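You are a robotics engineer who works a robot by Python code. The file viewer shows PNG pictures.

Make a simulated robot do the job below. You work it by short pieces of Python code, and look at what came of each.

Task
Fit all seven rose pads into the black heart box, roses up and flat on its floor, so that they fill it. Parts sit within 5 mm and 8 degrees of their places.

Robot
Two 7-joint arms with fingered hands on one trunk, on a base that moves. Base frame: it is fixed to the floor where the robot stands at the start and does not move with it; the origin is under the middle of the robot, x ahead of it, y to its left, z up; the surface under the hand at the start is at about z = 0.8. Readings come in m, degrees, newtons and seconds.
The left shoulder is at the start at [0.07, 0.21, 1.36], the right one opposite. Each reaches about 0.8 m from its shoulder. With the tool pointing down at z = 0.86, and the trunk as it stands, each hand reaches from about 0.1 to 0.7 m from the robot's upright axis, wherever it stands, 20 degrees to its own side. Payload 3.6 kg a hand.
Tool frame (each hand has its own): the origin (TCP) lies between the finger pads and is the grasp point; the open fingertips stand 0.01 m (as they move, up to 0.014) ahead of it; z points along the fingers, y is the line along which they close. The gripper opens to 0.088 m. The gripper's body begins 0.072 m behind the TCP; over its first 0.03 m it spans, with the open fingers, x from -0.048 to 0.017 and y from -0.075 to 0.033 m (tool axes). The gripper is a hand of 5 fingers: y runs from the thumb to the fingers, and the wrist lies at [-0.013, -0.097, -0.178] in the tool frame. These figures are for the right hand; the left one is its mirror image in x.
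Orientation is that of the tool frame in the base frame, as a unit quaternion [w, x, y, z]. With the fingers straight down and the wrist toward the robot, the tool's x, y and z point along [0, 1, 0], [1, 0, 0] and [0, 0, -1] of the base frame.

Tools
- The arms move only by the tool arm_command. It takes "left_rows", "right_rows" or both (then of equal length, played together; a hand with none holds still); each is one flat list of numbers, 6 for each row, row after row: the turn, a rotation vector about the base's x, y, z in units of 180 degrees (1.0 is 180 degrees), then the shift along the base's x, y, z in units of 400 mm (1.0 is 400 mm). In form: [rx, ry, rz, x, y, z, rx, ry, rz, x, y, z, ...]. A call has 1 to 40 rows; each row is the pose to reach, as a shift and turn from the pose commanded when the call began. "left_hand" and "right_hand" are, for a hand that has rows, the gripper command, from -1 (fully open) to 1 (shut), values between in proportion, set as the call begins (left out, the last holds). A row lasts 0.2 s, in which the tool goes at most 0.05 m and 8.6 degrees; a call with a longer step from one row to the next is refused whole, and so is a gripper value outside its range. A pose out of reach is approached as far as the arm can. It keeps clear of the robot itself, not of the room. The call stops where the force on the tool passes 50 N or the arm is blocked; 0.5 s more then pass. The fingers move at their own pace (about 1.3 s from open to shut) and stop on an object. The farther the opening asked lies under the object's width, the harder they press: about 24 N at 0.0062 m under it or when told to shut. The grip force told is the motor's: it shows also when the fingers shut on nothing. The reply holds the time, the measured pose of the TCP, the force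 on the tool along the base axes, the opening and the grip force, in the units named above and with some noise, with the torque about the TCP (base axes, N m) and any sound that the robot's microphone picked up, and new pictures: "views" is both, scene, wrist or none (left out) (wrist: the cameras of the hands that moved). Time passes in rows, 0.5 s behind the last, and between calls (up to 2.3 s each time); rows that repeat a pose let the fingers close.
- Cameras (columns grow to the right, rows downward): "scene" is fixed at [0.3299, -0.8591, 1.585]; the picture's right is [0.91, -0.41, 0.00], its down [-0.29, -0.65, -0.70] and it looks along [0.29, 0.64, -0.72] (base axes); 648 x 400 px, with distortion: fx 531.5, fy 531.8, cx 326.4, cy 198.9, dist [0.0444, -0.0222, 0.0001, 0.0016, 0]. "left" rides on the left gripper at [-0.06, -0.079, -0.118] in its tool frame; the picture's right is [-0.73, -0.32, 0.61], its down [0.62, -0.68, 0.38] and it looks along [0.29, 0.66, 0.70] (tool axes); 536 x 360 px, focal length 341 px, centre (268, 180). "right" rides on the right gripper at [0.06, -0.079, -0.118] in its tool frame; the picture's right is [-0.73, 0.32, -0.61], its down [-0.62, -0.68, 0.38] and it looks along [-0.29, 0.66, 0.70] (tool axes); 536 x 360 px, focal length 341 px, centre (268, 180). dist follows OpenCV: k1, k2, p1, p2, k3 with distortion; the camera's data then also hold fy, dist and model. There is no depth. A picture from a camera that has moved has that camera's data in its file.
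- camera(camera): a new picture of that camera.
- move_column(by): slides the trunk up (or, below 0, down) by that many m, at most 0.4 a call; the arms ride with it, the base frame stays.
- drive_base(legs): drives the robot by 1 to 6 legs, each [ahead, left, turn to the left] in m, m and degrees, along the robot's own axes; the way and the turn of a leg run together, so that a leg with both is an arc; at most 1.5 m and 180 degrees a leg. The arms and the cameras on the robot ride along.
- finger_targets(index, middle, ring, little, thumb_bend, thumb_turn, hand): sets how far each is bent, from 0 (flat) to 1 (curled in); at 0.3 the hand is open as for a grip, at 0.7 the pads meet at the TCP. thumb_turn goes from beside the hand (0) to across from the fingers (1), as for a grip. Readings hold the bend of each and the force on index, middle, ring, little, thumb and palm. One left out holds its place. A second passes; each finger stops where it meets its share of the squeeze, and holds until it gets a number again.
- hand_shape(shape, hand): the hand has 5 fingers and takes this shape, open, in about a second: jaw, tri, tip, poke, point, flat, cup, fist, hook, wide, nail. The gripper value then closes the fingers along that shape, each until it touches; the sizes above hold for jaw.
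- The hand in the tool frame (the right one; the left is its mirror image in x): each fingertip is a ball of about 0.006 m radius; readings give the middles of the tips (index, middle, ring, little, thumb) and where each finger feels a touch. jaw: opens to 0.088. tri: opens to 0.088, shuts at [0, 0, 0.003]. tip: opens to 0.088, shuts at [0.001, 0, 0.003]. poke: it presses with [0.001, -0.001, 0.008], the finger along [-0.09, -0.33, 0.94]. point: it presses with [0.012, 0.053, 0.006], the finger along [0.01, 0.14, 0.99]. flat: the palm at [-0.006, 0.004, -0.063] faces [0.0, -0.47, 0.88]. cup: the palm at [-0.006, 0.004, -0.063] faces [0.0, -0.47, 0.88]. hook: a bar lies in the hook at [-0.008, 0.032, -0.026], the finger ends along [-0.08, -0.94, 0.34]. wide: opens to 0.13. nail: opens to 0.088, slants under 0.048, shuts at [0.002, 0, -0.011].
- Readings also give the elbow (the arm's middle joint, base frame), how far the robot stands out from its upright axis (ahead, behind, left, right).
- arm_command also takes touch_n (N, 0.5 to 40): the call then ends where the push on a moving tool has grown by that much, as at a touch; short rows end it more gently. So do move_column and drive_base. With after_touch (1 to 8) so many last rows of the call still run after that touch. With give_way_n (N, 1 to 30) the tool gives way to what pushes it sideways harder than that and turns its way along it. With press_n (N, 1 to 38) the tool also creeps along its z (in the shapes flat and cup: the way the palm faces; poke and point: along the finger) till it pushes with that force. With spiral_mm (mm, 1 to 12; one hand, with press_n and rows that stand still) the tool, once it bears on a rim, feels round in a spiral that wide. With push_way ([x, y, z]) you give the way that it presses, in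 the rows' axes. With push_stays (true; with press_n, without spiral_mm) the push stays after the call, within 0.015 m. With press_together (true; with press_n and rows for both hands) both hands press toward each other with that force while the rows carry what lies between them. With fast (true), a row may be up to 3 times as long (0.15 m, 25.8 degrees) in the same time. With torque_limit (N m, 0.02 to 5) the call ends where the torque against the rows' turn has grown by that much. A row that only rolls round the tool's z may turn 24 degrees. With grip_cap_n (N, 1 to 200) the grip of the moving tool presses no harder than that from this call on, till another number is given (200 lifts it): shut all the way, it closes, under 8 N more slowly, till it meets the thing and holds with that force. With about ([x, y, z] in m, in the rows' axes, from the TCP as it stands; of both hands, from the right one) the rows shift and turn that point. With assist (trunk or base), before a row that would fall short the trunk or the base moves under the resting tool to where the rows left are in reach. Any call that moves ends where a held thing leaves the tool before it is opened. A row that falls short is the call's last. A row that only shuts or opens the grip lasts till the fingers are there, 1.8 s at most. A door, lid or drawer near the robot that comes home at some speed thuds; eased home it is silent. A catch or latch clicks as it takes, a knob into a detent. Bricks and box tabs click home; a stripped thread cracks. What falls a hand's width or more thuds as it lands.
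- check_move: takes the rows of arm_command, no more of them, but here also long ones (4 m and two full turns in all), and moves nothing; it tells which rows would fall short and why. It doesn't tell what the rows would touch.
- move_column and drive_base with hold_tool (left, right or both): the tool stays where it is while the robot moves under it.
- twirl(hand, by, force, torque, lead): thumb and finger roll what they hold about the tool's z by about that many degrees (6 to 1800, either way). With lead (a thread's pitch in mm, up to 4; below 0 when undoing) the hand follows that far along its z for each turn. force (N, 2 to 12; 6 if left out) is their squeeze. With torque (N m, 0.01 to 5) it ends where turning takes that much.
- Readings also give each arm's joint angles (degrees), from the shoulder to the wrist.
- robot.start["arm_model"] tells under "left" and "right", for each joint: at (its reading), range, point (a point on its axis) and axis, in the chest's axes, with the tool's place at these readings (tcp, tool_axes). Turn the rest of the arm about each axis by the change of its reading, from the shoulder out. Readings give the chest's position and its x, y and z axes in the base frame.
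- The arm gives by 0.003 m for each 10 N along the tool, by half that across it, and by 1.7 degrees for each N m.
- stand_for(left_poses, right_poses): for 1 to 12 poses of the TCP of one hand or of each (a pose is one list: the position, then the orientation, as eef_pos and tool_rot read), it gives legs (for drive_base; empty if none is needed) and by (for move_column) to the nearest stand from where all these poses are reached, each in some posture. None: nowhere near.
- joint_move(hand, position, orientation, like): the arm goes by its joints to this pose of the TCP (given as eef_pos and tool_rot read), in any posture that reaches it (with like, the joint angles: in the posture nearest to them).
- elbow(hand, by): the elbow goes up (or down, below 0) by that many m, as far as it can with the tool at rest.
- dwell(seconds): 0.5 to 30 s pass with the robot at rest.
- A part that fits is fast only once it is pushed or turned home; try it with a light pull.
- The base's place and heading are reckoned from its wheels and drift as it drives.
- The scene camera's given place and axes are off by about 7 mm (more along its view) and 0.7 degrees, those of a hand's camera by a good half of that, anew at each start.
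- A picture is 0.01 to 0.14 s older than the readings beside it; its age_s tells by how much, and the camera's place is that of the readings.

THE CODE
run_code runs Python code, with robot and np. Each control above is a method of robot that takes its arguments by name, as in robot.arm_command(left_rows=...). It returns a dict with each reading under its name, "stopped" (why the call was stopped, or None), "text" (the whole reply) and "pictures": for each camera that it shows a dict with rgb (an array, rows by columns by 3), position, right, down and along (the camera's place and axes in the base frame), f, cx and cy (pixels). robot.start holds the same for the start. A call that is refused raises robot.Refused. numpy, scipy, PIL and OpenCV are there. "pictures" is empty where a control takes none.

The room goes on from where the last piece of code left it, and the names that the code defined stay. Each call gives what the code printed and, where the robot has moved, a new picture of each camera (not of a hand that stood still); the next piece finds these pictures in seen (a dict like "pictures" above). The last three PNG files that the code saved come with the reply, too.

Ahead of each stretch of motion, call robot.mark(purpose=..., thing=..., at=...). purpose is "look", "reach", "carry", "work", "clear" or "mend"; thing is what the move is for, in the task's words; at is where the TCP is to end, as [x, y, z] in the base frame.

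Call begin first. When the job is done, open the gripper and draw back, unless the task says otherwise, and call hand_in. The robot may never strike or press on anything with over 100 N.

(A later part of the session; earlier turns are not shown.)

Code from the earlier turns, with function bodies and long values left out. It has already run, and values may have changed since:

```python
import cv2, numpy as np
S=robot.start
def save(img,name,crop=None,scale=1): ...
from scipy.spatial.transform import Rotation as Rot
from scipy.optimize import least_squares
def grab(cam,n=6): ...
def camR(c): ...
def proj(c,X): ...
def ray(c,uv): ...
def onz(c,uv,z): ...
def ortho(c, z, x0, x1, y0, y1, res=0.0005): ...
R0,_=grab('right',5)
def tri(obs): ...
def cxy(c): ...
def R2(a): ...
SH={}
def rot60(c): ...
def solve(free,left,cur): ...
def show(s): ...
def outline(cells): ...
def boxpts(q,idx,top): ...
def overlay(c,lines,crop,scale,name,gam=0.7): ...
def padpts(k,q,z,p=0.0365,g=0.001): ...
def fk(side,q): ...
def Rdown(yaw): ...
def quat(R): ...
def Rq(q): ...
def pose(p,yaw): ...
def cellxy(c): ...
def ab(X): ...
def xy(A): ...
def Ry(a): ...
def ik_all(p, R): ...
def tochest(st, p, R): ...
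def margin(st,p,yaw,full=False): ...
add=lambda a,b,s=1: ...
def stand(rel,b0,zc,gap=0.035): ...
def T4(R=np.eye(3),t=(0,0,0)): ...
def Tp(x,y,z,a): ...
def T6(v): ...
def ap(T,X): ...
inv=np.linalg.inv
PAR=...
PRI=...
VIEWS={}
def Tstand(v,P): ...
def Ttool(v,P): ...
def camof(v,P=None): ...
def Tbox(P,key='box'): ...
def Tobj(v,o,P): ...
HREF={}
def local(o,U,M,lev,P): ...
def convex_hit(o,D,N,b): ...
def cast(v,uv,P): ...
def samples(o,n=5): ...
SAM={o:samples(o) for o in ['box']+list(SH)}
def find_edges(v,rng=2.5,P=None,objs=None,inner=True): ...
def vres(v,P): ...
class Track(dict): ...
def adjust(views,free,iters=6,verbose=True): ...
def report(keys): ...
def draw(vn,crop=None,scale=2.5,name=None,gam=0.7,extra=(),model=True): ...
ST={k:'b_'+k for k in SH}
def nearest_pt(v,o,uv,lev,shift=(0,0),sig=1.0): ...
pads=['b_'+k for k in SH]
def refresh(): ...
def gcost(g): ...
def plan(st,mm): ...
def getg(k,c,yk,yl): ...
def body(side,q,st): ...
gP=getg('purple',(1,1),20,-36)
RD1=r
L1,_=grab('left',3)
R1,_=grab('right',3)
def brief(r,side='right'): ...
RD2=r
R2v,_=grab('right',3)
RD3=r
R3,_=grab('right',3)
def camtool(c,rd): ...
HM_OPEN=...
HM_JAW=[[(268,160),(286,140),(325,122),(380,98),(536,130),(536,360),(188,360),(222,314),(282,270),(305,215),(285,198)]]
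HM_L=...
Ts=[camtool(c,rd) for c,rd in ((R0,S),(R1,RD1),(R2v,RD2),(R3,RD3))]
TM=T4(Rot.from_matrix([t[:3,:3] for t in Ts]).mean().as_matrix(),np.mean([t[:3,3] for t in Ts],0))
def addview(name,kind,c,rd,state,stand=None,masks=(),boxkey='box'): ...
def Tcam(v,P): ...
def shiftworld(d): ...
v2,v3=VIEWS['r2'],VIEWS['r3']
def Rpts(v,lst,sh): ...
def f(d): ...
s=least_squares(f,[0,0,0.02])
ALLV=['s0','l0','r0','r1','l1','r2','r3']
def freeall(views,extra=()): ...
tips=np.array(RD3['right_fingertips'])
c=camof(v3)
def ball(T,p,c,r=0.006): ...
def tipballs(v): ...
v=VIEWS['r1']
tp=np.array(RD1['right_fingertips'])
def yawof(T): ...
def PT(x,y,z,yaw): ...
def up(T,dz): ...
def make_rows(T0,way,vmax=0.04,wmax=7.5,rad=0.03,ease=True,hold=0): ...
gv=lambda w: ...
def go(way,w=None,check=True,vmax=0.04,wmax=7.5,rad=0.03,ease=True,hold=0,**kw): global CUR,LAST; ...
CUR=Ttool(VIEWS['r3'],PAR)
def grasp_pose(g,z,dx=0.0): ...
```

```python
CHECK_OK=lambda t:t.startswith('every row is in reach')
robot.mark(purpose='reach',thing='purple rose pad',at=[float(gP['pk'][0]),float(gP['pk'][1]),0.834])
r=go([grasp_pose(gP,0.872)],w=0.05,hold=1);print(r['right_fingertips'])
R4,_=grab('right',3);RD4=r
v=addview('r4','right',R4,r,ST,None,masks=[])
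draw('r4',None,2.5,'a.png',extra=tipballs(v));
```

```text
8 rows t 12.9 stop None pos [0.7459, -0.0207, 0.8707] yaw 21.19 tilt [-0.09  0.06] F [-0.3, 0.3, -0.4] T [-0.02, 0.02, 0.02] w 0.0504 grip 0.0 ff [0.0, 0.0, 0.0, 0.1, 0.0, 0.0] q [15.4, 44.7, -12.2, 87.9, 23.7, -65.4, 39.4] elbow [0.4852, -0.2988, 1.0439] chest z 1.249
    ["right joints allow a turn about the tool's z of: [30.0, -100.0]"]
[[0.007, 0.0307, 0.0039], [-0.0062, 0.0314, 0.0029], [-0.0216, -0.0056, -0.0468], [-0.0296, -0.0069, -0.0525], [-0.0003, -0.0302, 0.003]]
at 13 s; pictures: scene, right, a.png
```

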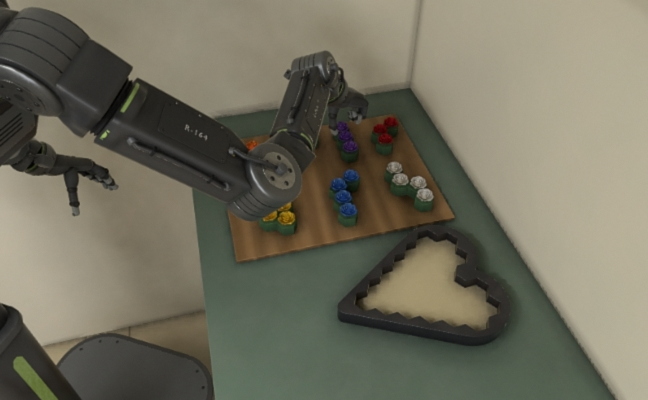

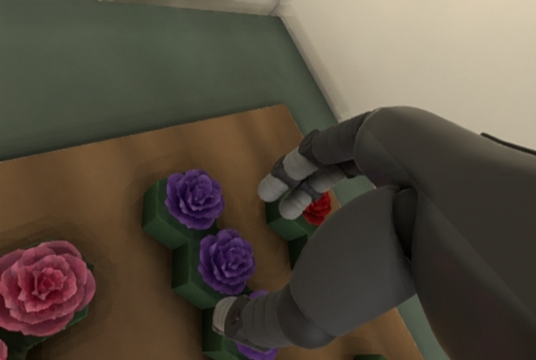

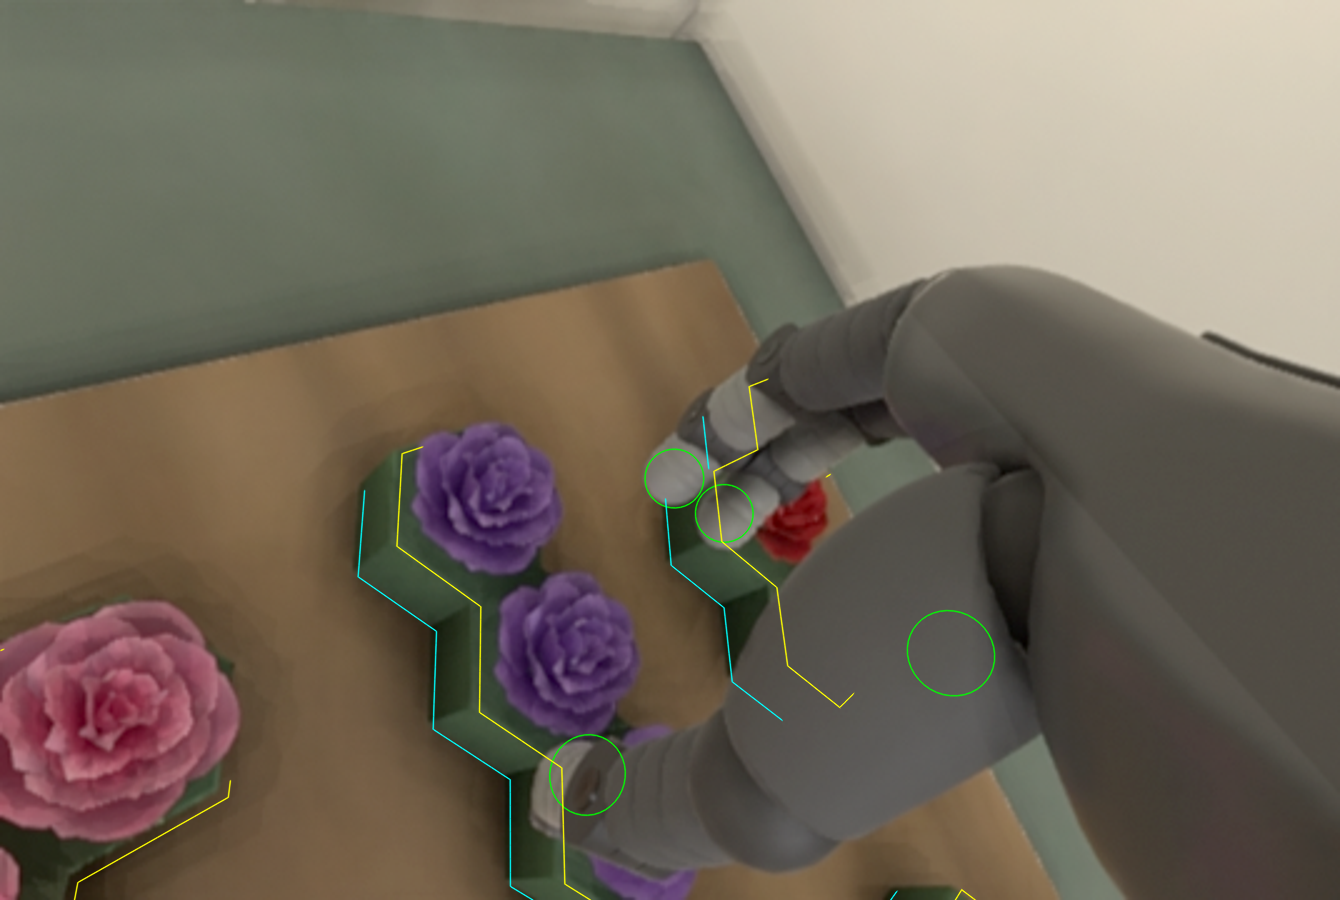

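```python
def handmask(v):
    c=camof(v);tp=proj(c,ap(Ttool(v,PAR),np.array(v['rd']['right_fingertips'])));t=np.linspace(0,2*np.pi,16)
    circ=lambda p,r:np.c_[p[0]+r*np.cos(t),p[1]+r*np.sin(t)]
    hull=lambda *a:cv2.convexHull(np.vstack(a).astype(np.float32)).reshape(-1,2)
    return [np.array([(352,122),(380,100),(440,110),(536,126),(536,360),(426,360),(414,298),(335,342),(286,288),(303,228),(343,193),(372,180),(352,168)]),
      hull(circ(tp[0],15),circ(tp[0]*0.45+np.array([362,120])*0.55+(-8,-8),16),[(370,105),(360,168)]),hull(circ(tp[1],15),[(356,182),(340,155)]),
      hull(circ(tp[4]+(-3,3),25),[(290,274),(337,340),(305,354)])]
def fitview(n,free=(),rngs=(3,2,1.5),verbose=False,others=()):
    v=VIEWS[n]
    for i,rng in enumerate(rngs):
        find_edges(v,rng,inner=rng<2.5);adjust([n]+list(others),(['n_'+n] if 'n_'+n in PAR else [])+list(free),verbose=verbose or i==len(rngs)-1)
def look(n,state,rd=None,N=3,boxkey='box'):
    c,_=grab('right',N);v=addview(n,'right',c,rd or LAST,state,None,boxkey=boxkey);v['masks']=handmask(v);return v
def desc(T): return '%s yaw %.2f tilt %s'%((T[:3,3]*1000).round(2),yawof(T),np.degrees(T[:2,2]).round(2))
v=VIEWS['r4'];v['masks']=handmask(v);fitview('r4');ALLV.append('r4')
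tp=np.array(RD4['right_fingertips'])
for i,uv in enumerate([(676,478),(725,518)]): v['pts'].append(('tool',lambda P,p=tp[i]:p,np.array(uv)/2.5,1.2))
adjust(ALLV,freeall(ALLV));report(['right','zb','zf','p','g','h','n_r4','b_purple']);refresh()
print('cmd',desc(CUR));print('seen',desc(Ttool(v,PAR)));print('cam reading',desc(v['Tt']));print('target',desc(grasp_pose(gP,0.833)))
draw('r4',None,2.5,'a.png');
```

```text
{'r4': (73, 0.23)}
{'s0': (562, 0.23), 'l0': (314, 0.3), 'r0': (284, 0.22), 'r1': (205, 0.23), 'l1': (289, 0.32), 'r2': (275, 0.25), 'r3': (203, 0.27), 'r4': (77, 0.19)}
right [-0.72 -1.24  1.25 -3.47 -2.61 -1.79] +- [0.39 0.47 1.67 1.9  1.53 2.1 ]
zb [810.41] +- [1.24]
zf [812.08] +- [1.27]
p [36.02] +- [0.09]
g [0.65] +- [0.05]
h [22.63] +- [0.14]
n_r4 [-0.4  -0.09 -0.18 -0.41 -0.    0.12] +- [0.59 0.53 0.49 1.42 1.43 1.15]
b_purple [ 748.13  -19.94 -152.72] +- [1.29 0.59 3.31]
cmd [746.77 -21.2  872.  ] yaw 21.16 tilt [0. 0.]
seen [747.83 -20.53 870.52] yaw 21.12 tilt [-0.04  0.1 ]
cam reading [747.77 -20.12 870.34] yaw 21.13 tilt [-0.06  0.09]
target [748.13 -19.94 833.  ] yaw 21.25 tilt [0. 0.]
at 13 s; pictures: a.png
```

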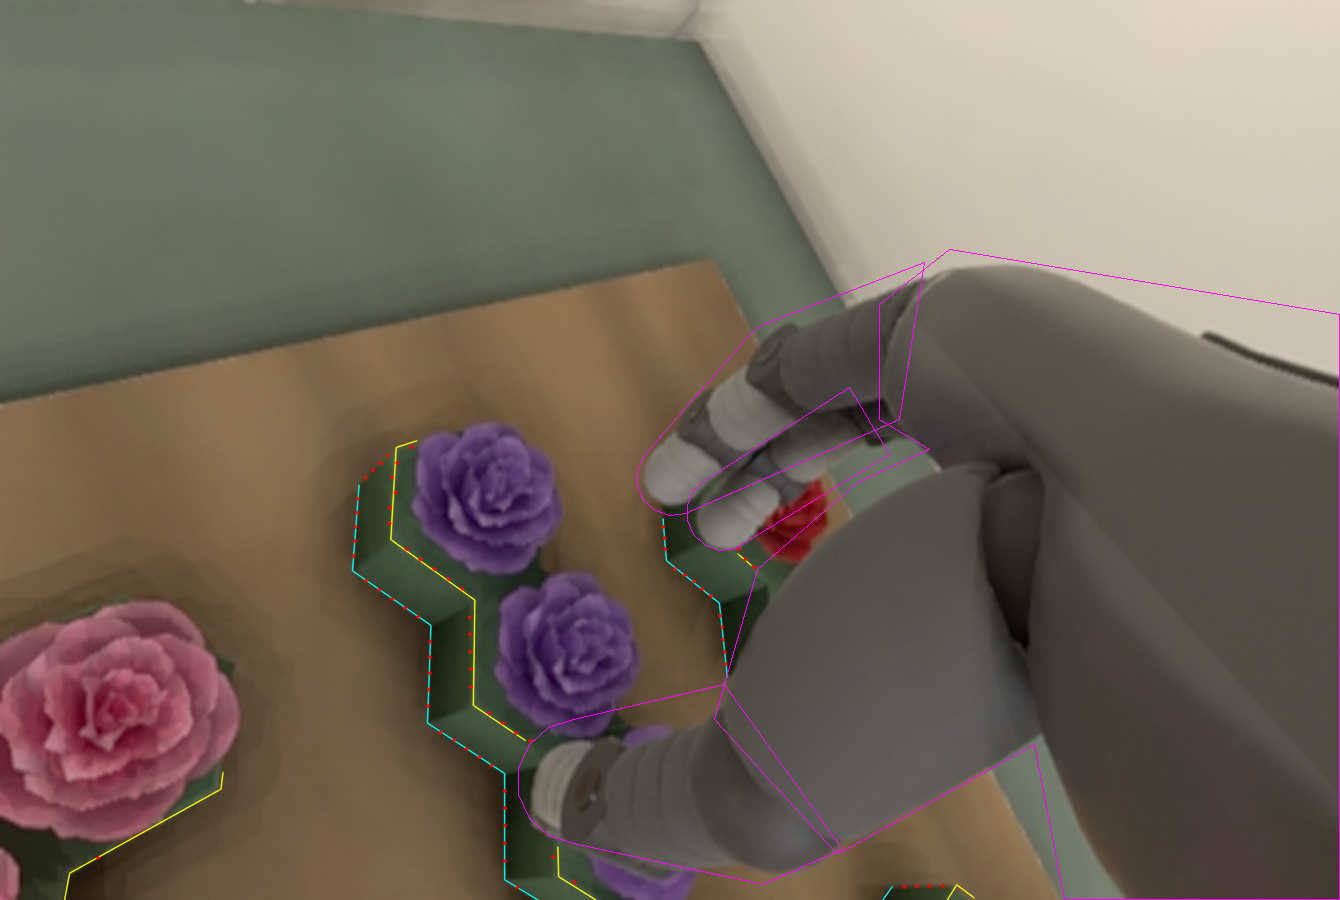

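```python
CUR=Ttool(VIEWS['r4'],PAR)
GZ=0.0215   # TCP over the pad's bottom
Tg=grasp_pose(gP,PAR['zb'][0]+GZ,-0.0008)
robot.mark(purpose='reach',thing='purple rose pad',at=[float(x) for x in Tg[:3,3]])
r=go([Tg],vmax=0.014)
r=robot.arm_command(right_rows=[0.]*6,right_hand=1.0,grip_cap_n=12);LAST=r;brief(r);print(r['right_fingertips'])
v=look('r5',ST);fitview('r5',['b_purple']);print(desc(Ttool(v,PAR)));report(['b_purple'])
draw('r5',(100,60,400,360),4,'a.png',extra=tipballs(v));
```

```text
5 rows t 14.3 stop None pos [0.7453, -0.0206, 0.8325] yaw 21.19 tilt [-0.09  0.06] F [0.6, 0.4, -0.3] T [0.0, 0.02, -0.01] w 0.0504 grip 0.1 ff [0.0, 0.0, 0.0, 0.0, 0.0, 0.0] q [14.7, 42.0, -13.5, 82.5, 21.3, -59.8, 39.1] elbow [0.4735, -0.2925, 1.033] chest z 1.249
    ["right joints allow a turn about the tool's z of: [30.0, -90.0]"]
t 15.8 stop None pos [0.7454, -0.0207, 0.8324] yaw 21.19 tilt [-0.09  0.06] F [0.4, 0.3, 0.0] T [-0.01, 0.0, 0.01] w 0.0302 grip 12.3 ff [5.5, 5.3, 0.0, 0.0, 11.0, 0.0] q [14.7, 42.0, -13.4, 82.5, 21.3, -59.8, 39.2] elbow [0.4735, -0.2925, 1.033] chest z 1.249
    ['right_touch: [[0.0071, 0.0168, 0.0032], [-0.0065, 0.0166, 0.0032], -, -, [-0.0003, -0.0172, 0.0019]]', "right joints allow a turn about the tool's z of: [30.0, -90.0]"]
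[[0.0066, 0.0198, 0.0028], [-0.0077, 0.021, 0.0027], [-0.0204, -0.0058, -0.0487], [-0.03, -0.0081, -0.0539], [0.0003, -0.0221, 0.0021]]
{'r5': (31, 0.18)}
[746.61 -20.38 832.69] yaw 21.24 tilt [0.02 0.12]
b_purple [ 749.46  -18.15 -193.3 ] +- [0.53 0.26 4.37]
at 16 s; pictures: scene, right, a.png
```

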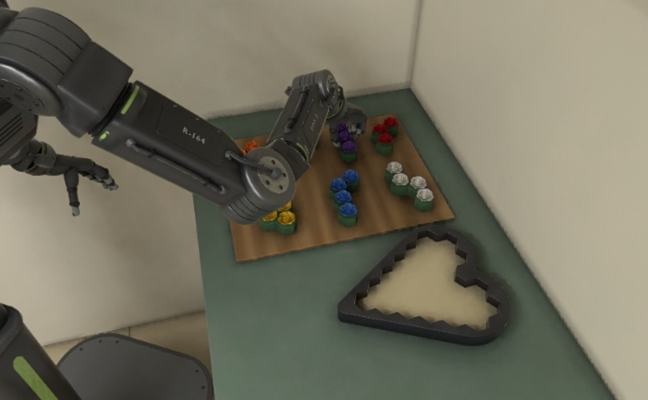

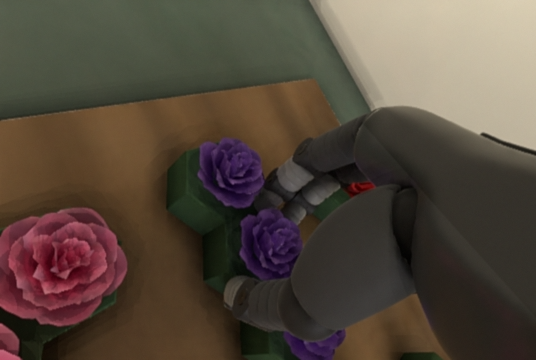

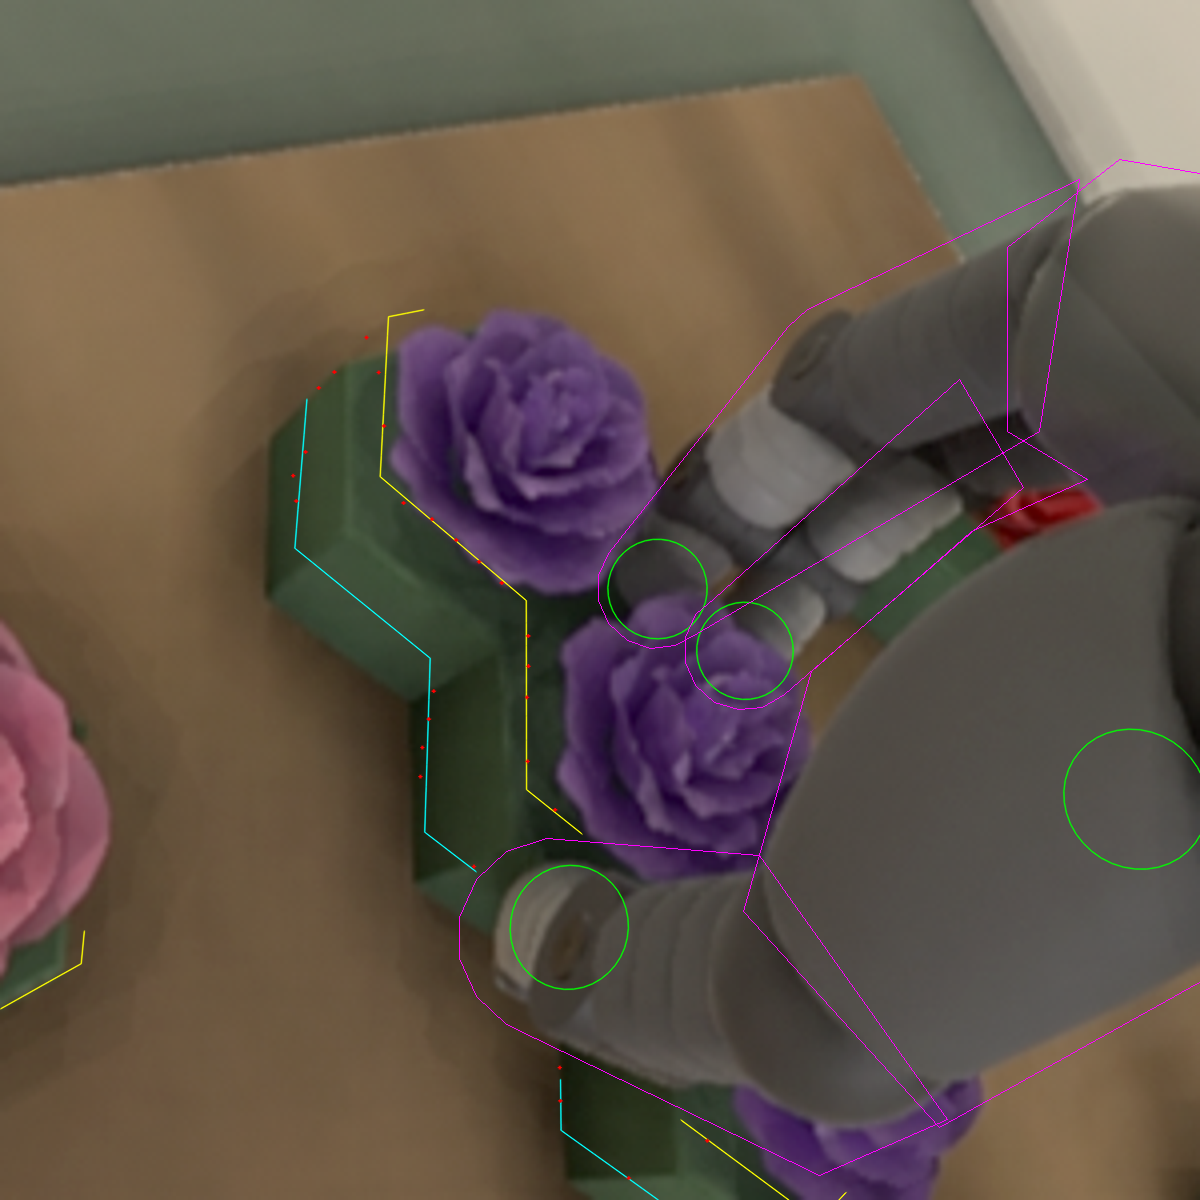

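```python
from scipy.ndimage import gaussian_filter
adjust(ALLV,freeall(ALLV),verbose=False)
def sel_samples(v,o,P):
    c=camof(v,P);H,W=v['img'].shape[:2]
    s=SAM[o];T=Tobj(v,o,P);Xl=local(o,s[:,:2],s[:,2:4],s[:,4],P);X=ap(T,Xl)
    uv=proj(c,X);t=proj(c,X+s[:,5:8]@T[:3,:3].T*1e-3)-uv;t/=np.linalg.norm(t,axis=1,keepdims=True);n=np.c_[-t[:,1],t[:,0]]
    ok=((X-c['position'])@c['along']>0.03)&(uv[:,0]>4)&(uv[:,0]<W-4)&(uv[:,1]>4)&(uv[:,1]<H-4)
    s,X,uv,n,Xl=s[ok],X[ok],uv[ok],n[ok],Xl[ok];d=np.linalg.norm(X-c['position'],axis=1)
    l0,d0=cast(v,uv,P);lA,dA=cast(v,uv+n*2,P);lB,dB=cast(v,uv-n*2,P)
    use=(d0>d-0.0015)&(s[:,4]<1.5)&(lA!='hand')&(lB!='hand')&(lA!='rose')&(lB!='rose')&((lA==o)^(lB==o))
    return Xl[use],np.where((lA==o)[use,None],n[use],-n[use])
def coarse(n,o,rng=0.004,arng=5,step=0.0005):
    # planar search of a pad's pose on green-ness edges; returns the change in the pad's own frame
    v=VIEWS[n];Xl,nn=sel_samples(v,o,PAR);c=camof(v);T=Tobj(v,o,PAR);I=v['img']
    gr=(I[...,1]-0.6*I[...,0]-0.4*I[...,2])/(I.sum(2)/3+12);gx=gaussian_filter(gr,1.2,order=(0,1));gy=gaussian_filter(gr,1.2,order=(1,0));res=[]
    for a in np.radians(np.arange(-arng,arng+.01,0.7)):
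        for dx in np.arange(-rng,rng+1e-6,step):
            for dy in np.arange(-rng,rng+1e-6,step):
                uv=proj(c,ap(T@Tp(dx,dy,0,a),Xl));i=np.clip(uv[:,1].astype(int),0,I.shape[0]-1);j=np.clip(uv[:,0].astype(int),0,I.shape[1]-1)
                res.append((np.clip(gx[i,j]*nn[:,0]+gy[i,j]*nn[:,1],-0.02,0.06).mean(),dx,dy,a))
    b=max(res);print('coarse',o,len(Xl),np.round(b[0],3),np.round(np.array(b[1:3])*1000,1),np.degrees(b[3]).round(1));return Tp(b[1],b[2],0,b[3])
def planar(T): return np.array([T[0,3],T[1,3],np.arctan2(T[1,0],T[0,0])])
v=VIEWS['r5'];PAR['b2_purple']=PAR['b_purple'].copy();v['state']['purple']='b2_purple';PAR['n_r5']=np.zeros(6)
PAR['b2_purple']=planar(Tobj(v,'purple',PAR)@coarse('r5','purple'))
fitview('r5',['b2_purple']);print(desc(Ttool(v,PAR)));report(['b_purple','b2_purple'])
def inhand_desc(T):
    return 'pad in tool: %s yaw %.2f tilt %s'%((T[:3,3]*1000).round(2),np.degrees(np.arctan2(T[1,0],T[0,0])),np.degrees(T[:2,2]).round(2))
print(inhand_desc(inv(Ttool(v,PAR))@Tobj(v,'purple',PAR)))
draw('r5',(100,60,400,360),4,'a.png',extra=tipballs(v));
```

```text
coarse purple 25 0.057 [-4. -2.] 0.6
{'r5': (39, 0.24)}
[746.61 -20.39 832.23] yaw 21.24 tilt [0.01 0.14]
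b_purple [ 748.13  -19.94 -152.72] +- [1.29 0.59 3.31]
b2_purple [ 744.63  -20.41 -135.77] +- [0.62 0.25 4.05]
pad in tool: [ 0.65 -1.88 21.82] yaw 119.02 tilt [0.12 0.06]
at 16 s; pictures: a.png
```

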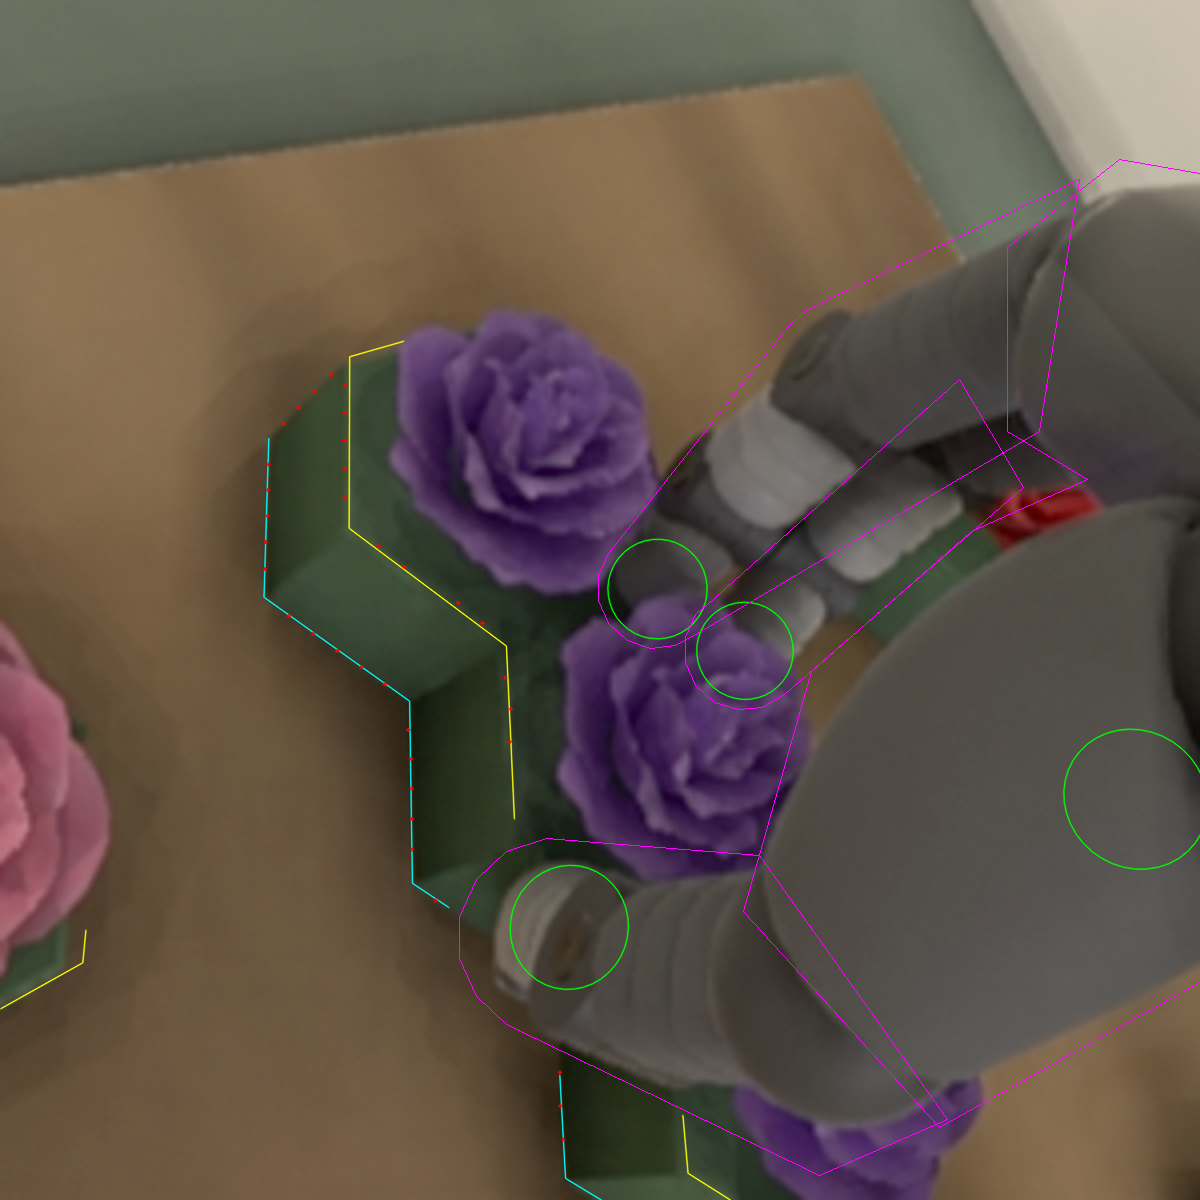

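```python
def slot(g,dz=0,key='box',off=(0,0,0)):
    h=cxy([g['h']])[0]*PAR['p'][0];return Tbox(PAR,key)@Tp(h[0]+off[0],h[1]+off[1],dz,g['rot']*np.pi/3+off[2])
def flat(T): return PT(*T[:3,3],yawof(T))
def hold_from(v,k):
    key='h_'+k;HREF[key]=inv(Ttool(v,PAR))@Tobj(v,k,PAR);PAR[key]=np.zeros(6);PRI[key]=(np.zeros(6),np.array([.0015,.0015,.0006,.015,.015,.03]));return key
ST=dict(ST);ST['purple']=hold_from(VIEWS['r5'],'purple')
CUR=Ttool(VIEWS['r5'],PAR)
Th=flat(slot(gP,0.027)@inv(HREF['h_purple']));print(desc(Th))
robot.mark(purpose='carry',thing='purple rose pad',at=[float(x) for x in up(Th,-0.021)[:3,3]])
ZC=0.895
r=go([up(CUR,ZC-CUR[2,3]),up(Th,ZC-Th[2,3]),Th],rad=0.018,hold=1)
if r:
    print(r['right_fingertips']);v=look('r6',ST);draw('r6',None,2.5,'a.png');
```

```text
[ 638.41 -402.64  860.9 ] yaw -35.80 tilt [0. 0.]
16 rows t 20.0 stop None pos [0.6389, -0.4027, 0.8612] yaw -35.59 tilt [-0.41 -0.21] F [0.2, -0.4, 0.1] T [0.0, 0.0, -0.01] w 0.0286 grip 12.1 ff [6.0, 6.0, 0.0, 0.0, 11.7, 0.0] q [-52.3, 34.6, 44.6, 113.3, 18.1, -72.3, 74.4] elbow [0.2927, -0.4889, 1.0861] chest z 1.2497
    ['right_touch: [[0.0075, 0.0162, 0.0036], [-0.0076, 0.0159, 0.0034], -, -, [-0.0004, -0.019, 0.0022]]', "right joints allow a turn about the tool's z of: [10.0, -170.0]"]
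[[0.0067, 0.0201, 0.0036], [-0.0068, 0.0206, 0.0026], [-0.0209, -0.0036, -0.0555], [-0.0311, -0.0051, -0.059], [0.0003, -0.0221, 0.0021]]
at 20 s; pictures: scene, right, a.png
```

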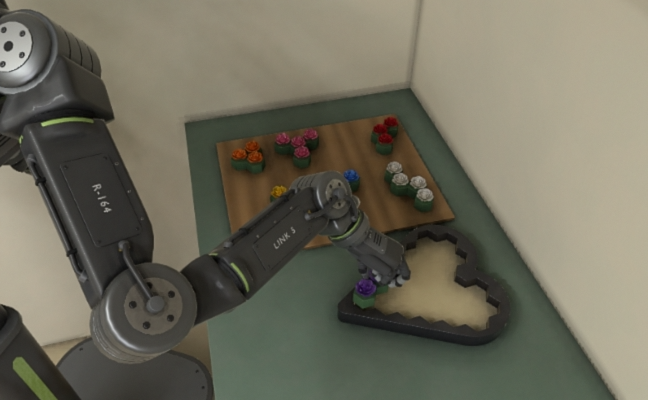

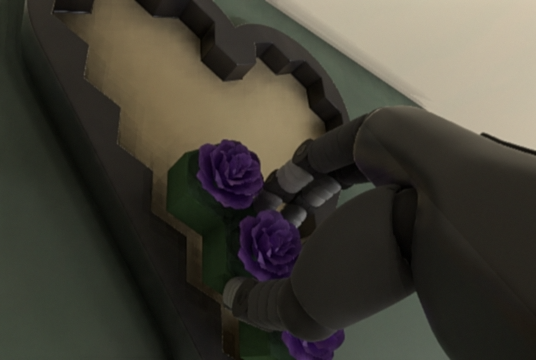

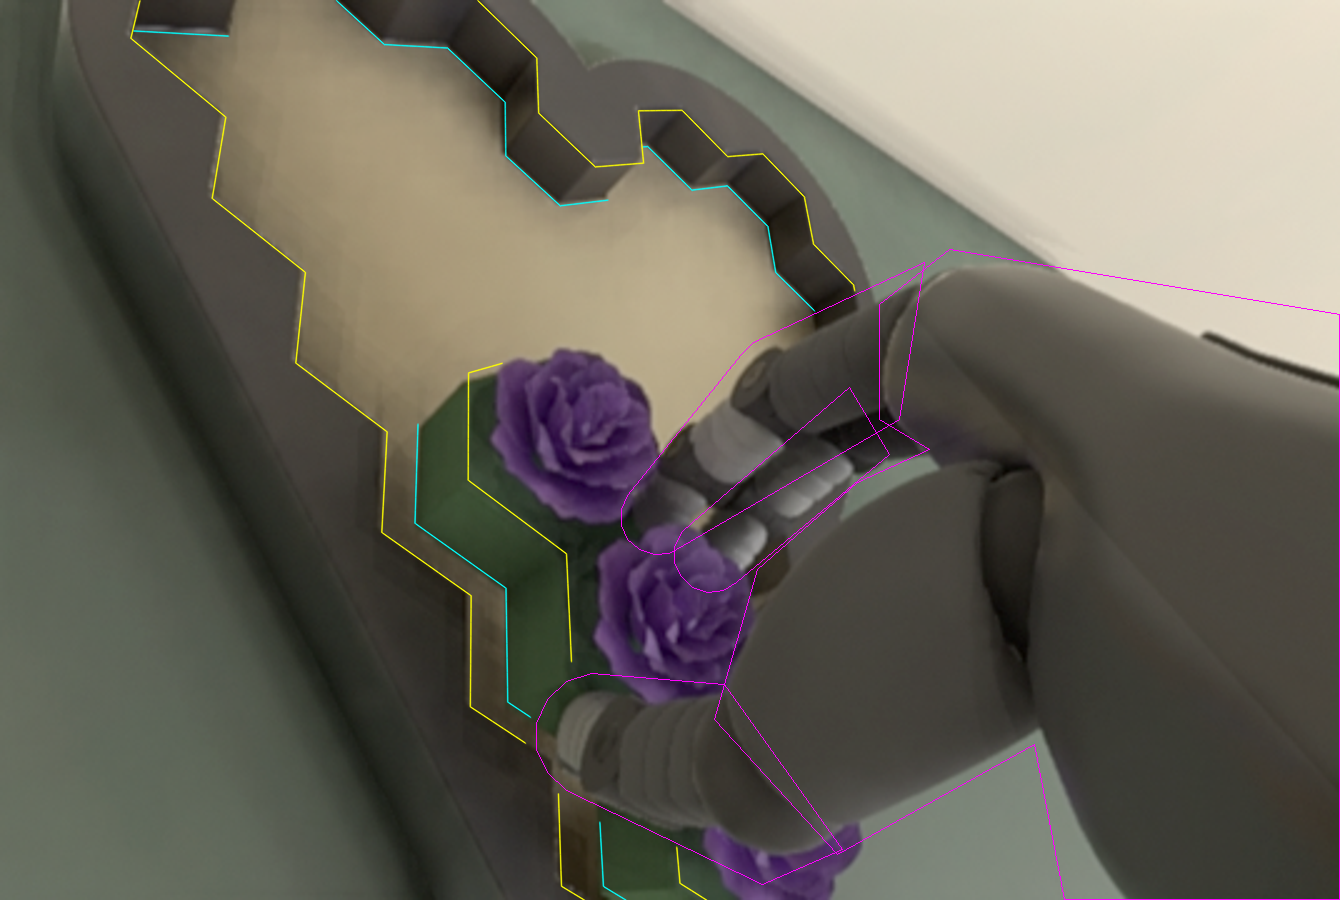

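```python
def Ttool(v,P):
    if v.get('toolview'): v=VIEWS[v['toolview']]
    T=Tstand(v,P)@v['Tt']
    return T@T6(P['n_'+v['name']]) if v['kind']=='right' else T
def slot_err(v,g,key='box'):
    Tb=Tbox(PAR,key);A=inv(Tb)@Tobj(v,g['k'],PAR);B=inv(Tb)@slot(g,0,key);C=np.c_[cxy(SH[g['k']])*0.036,np.zeros(len(SH[g['k']]))]
    d=(ap(A,C)-ap(B,C))*1000
    print(g['k'],'cells off (u,v,z mm):',d.round(2).tolist(),'yaw %.2f'%((np.degrees(planar(A)[2]-planar(B)[2])+180)%360-180),'tilt',np.degrees(A[:2,2]).round(2));return d
fitview('r6',['h_purple']);ALLV.append('r6')
adjust(ALLV,freeall(ALLV,['h_purple']));report(['right','zb','zf','p','g','h','hr','gw','box','n_r6','h_purple'])
v=VIEWS['r6'];slot_err(v,gP);print(desc(Ttool(v,PAR)))
c,_=grab('scene',4);s=addview('s6','scene',c,LAST,ST,masks=[[(0,0),(140,30),(290,170),(360,170),(415,250),(412,288),(385,288),(378,275),(358,276),(345,262),(320,245),(210,320),(200,400),(0,400)]]);s['toolview']='r6'
find_edges(s,2);draw('s6',(330,255,420,330),12,'b.png');draw('r6',(100,100,360,360),4.5,'a.png',gam=0.5);
```

```text
{'r6': (200, 0.3)}
{'s0': (562, 0.23), 'l0': (314, 0.3), 'r0': (284, 0.23), 'r1': (205, 0.22), 'l1': (289, 0.32), 'r2': (275, 0.24), 'r3': (203, 0.27), 'r4': (77, 0.2), 'r6': (200, 0.25)}
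right [-0.64 -1.35  1.8  -3.76 -2.59 -2.63] +- [0.32 0.37 0.78 1.52 1.22 1.54]
zb [810.39] +- [0.89]
zf [812.] +- [0.9]
p [35.98] +- [0.08]
g [0.66] +- [0.05]
h [22.61] +- [0.13]
hr [19.03] +- [0.12]
gw [0.36] +- [0.06]
box [ 605.31 -415.87  -83.35] +- [0.68 0.66 2.16]
n_r6 [-0.17  0.01  0.09 -0.15 -0.86  0.03] +- [0.63 0.6  0.44 1.09 1.14 1.12]
h_purple [ -0.34  -0.63  -0.16  -6.69  -1.51 -15.62] +- [ 0.53  0.32  0.53 10.77  9.63  7.75]
purple cells off (u,v,z mm): [[-2.39, -2.63, 27.39], [-2.16, -3.02, 26.92], [-2.61, -2.23, 27.86]] yaw -0.72 tilt [0.58 0.49]
[ 637.2  -404.56  861.36] yaw -35.59 tilt [-0.19 -0.14]
at 20 s; pictures: b.png, a.png
```

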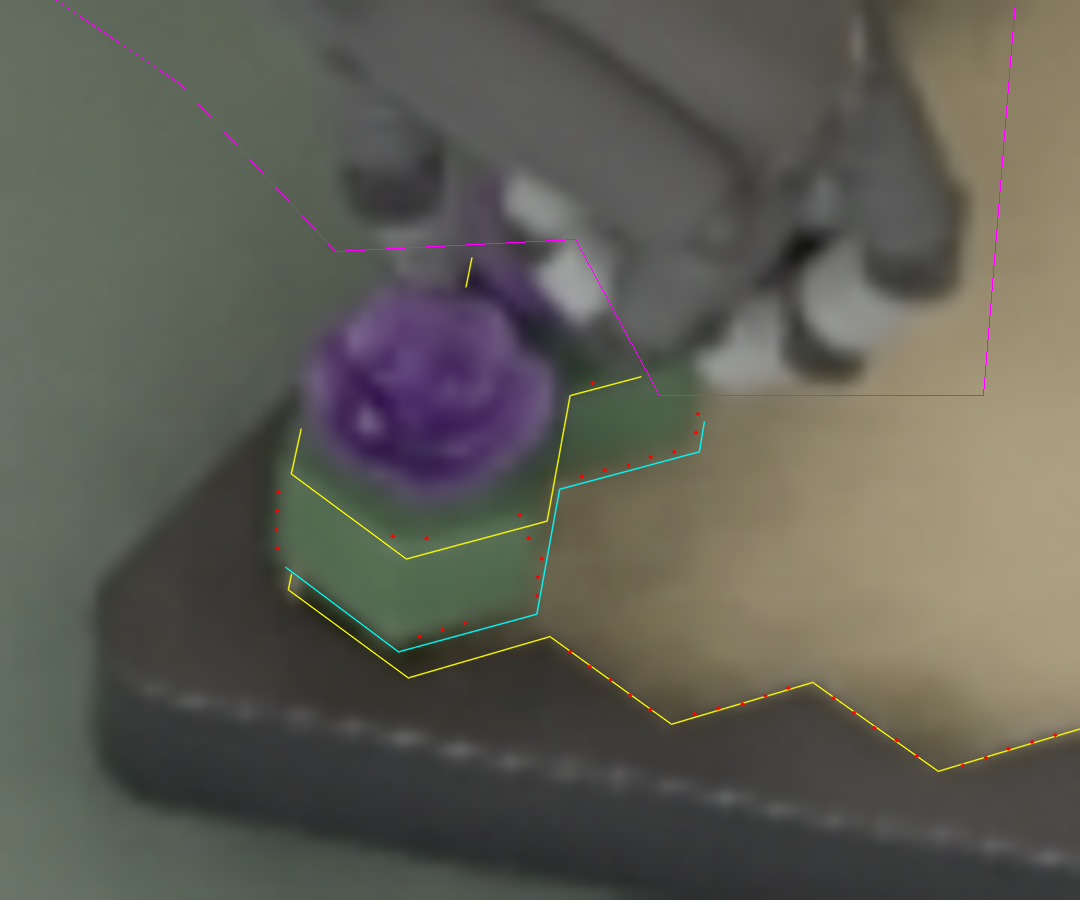

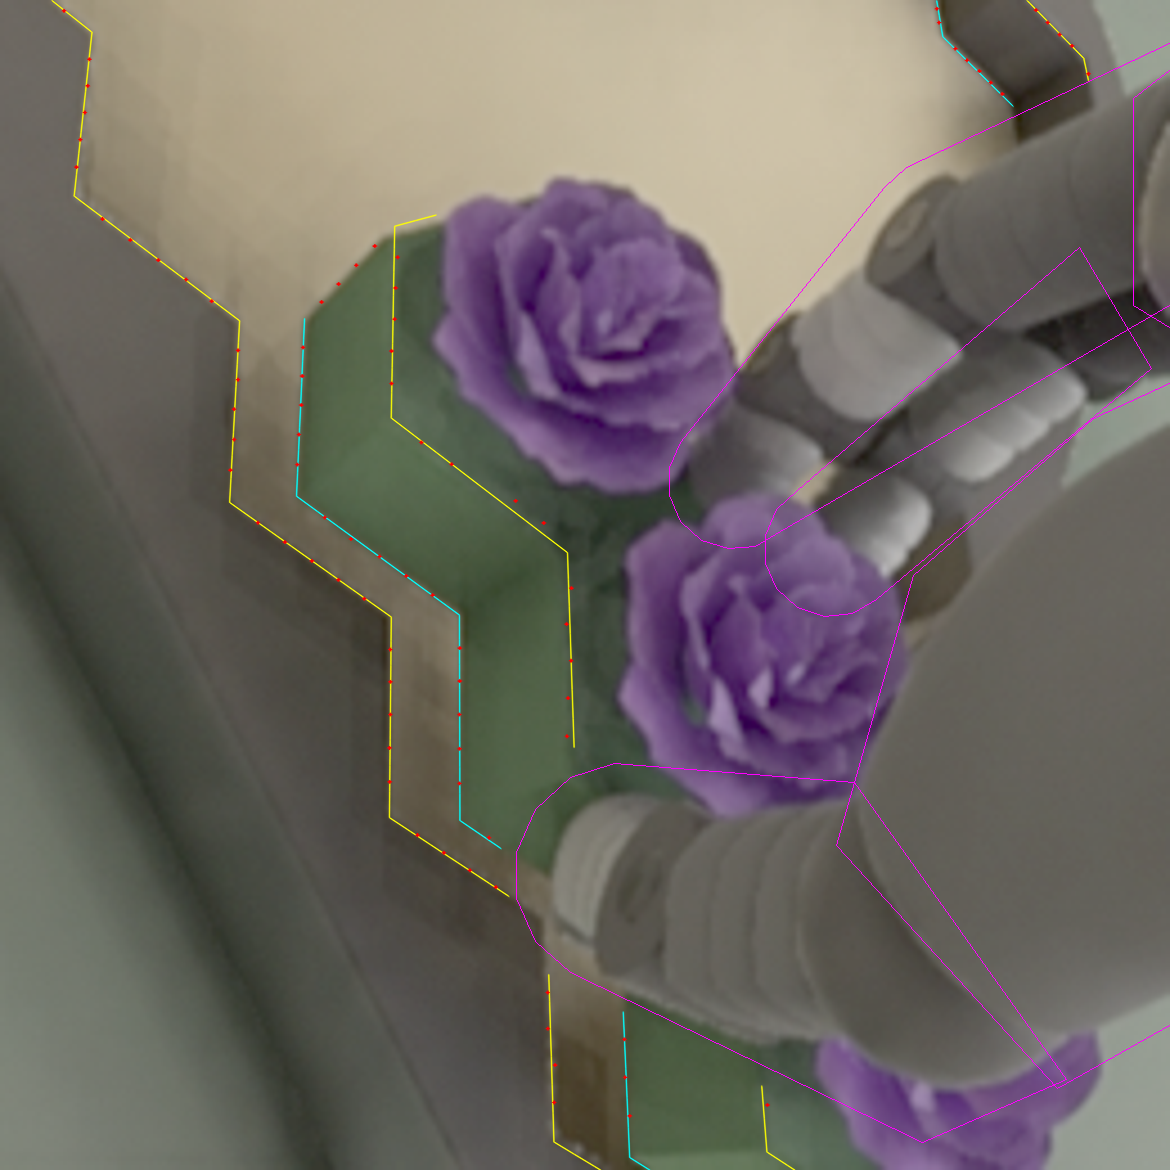

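```python
s['masks']=[[(0,0),(140,30),(290,170),(360,170),(415,250),(412,289),(388,288),(378,286),(376,275),(358,276),(345,262),(320,245),(210,320),(200,400),(0,400)]]
PRI['h_purple']=(np.zeros(6),np.array([.002,.002,.0015,.015,.015,.03]))
ALLV.append('s6')
for i in range(3):
    find_edges(s,1.5,inner=False);find_edges(VIEWS['r6'],1.5);adjust(ALLV,freeall(ALLV,['h_purple']),verbose=i==2)
report(['scene','right','zb','zf','p','g','h','hr','gw','box','n_r6','h_purple'])
v=VIEWS['r6'];slot_err(v,gP);print(desc(Ttool(v,PAR)));print(inhand_desc(HREF['h_purple']@T6(PAR['h_purple'])))
draw('s6',(330,255,420,330),12,'b.png');save((255*(v['img']/255.)**0.45).astype(np.uint8),'a.png',(140,135,270,300),8)
```

```text
{'s0': (562, 0.23), 'l0': (314, 0.3), 'r0': (284, 0.24), 'r1': (205, 0.22), 'l1': (289, 0.32), 'r2': (275, 0.24), 'r3': (203, 0.27), 'r4': (77, 0.2), 'r6': (201, 0.27), 's6': (272, 0.22)}
scene [ 7.59  2.57  2.28  5.2  -1.92  8.37] +- [1.72 1.31 1.62 1.05 1.84 1.72]
right [-0.72 -1.32  2.22 -3.96 -2.32 -2.51] +- [0.32 0.37 0.8  1.5  1.21 1.54]
zb [809.82] +- [0.91]
zf [811.56] +- [0.91]
p [36.01] +- [0.08]
g [0.66] +- [0.05]
h [22.62] +- [0.13]
hr [19.02] +- [0.12]
gw [0.33] +- [0.06]
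box [ 605.43 -416.06  -83.77] +- [0.68 0.66 2.11]
n_r6 [-0.07 -0.03  0.06 -0.   -0.74  0.18] +- [0.63 0.6  0.43 1.08 1.13 1.09]
h_purple [ -0.69  -0.87   0.34 -10.14  -2.07 -22.83] +- [0.66 0.29 0.73 8.66 9.1  5.  ]
purple cells off (u,v,z mm): [[-2.92, -2.15, 28.36], [-2.57, -2.77, 27.77], [-3.26, -1.53, 28.95]] yaw -1.12 tilt [0.74 0.61]
[ 637.22 -404.45  861.39] yaw -35.60 tilt [-0.19 -0.13]
pad in tool: [ 0.23 -2.9  21.48] yaw 120.32 tilt [0.69 0.25]
at 20 s; pictures: b.png, a.png
```

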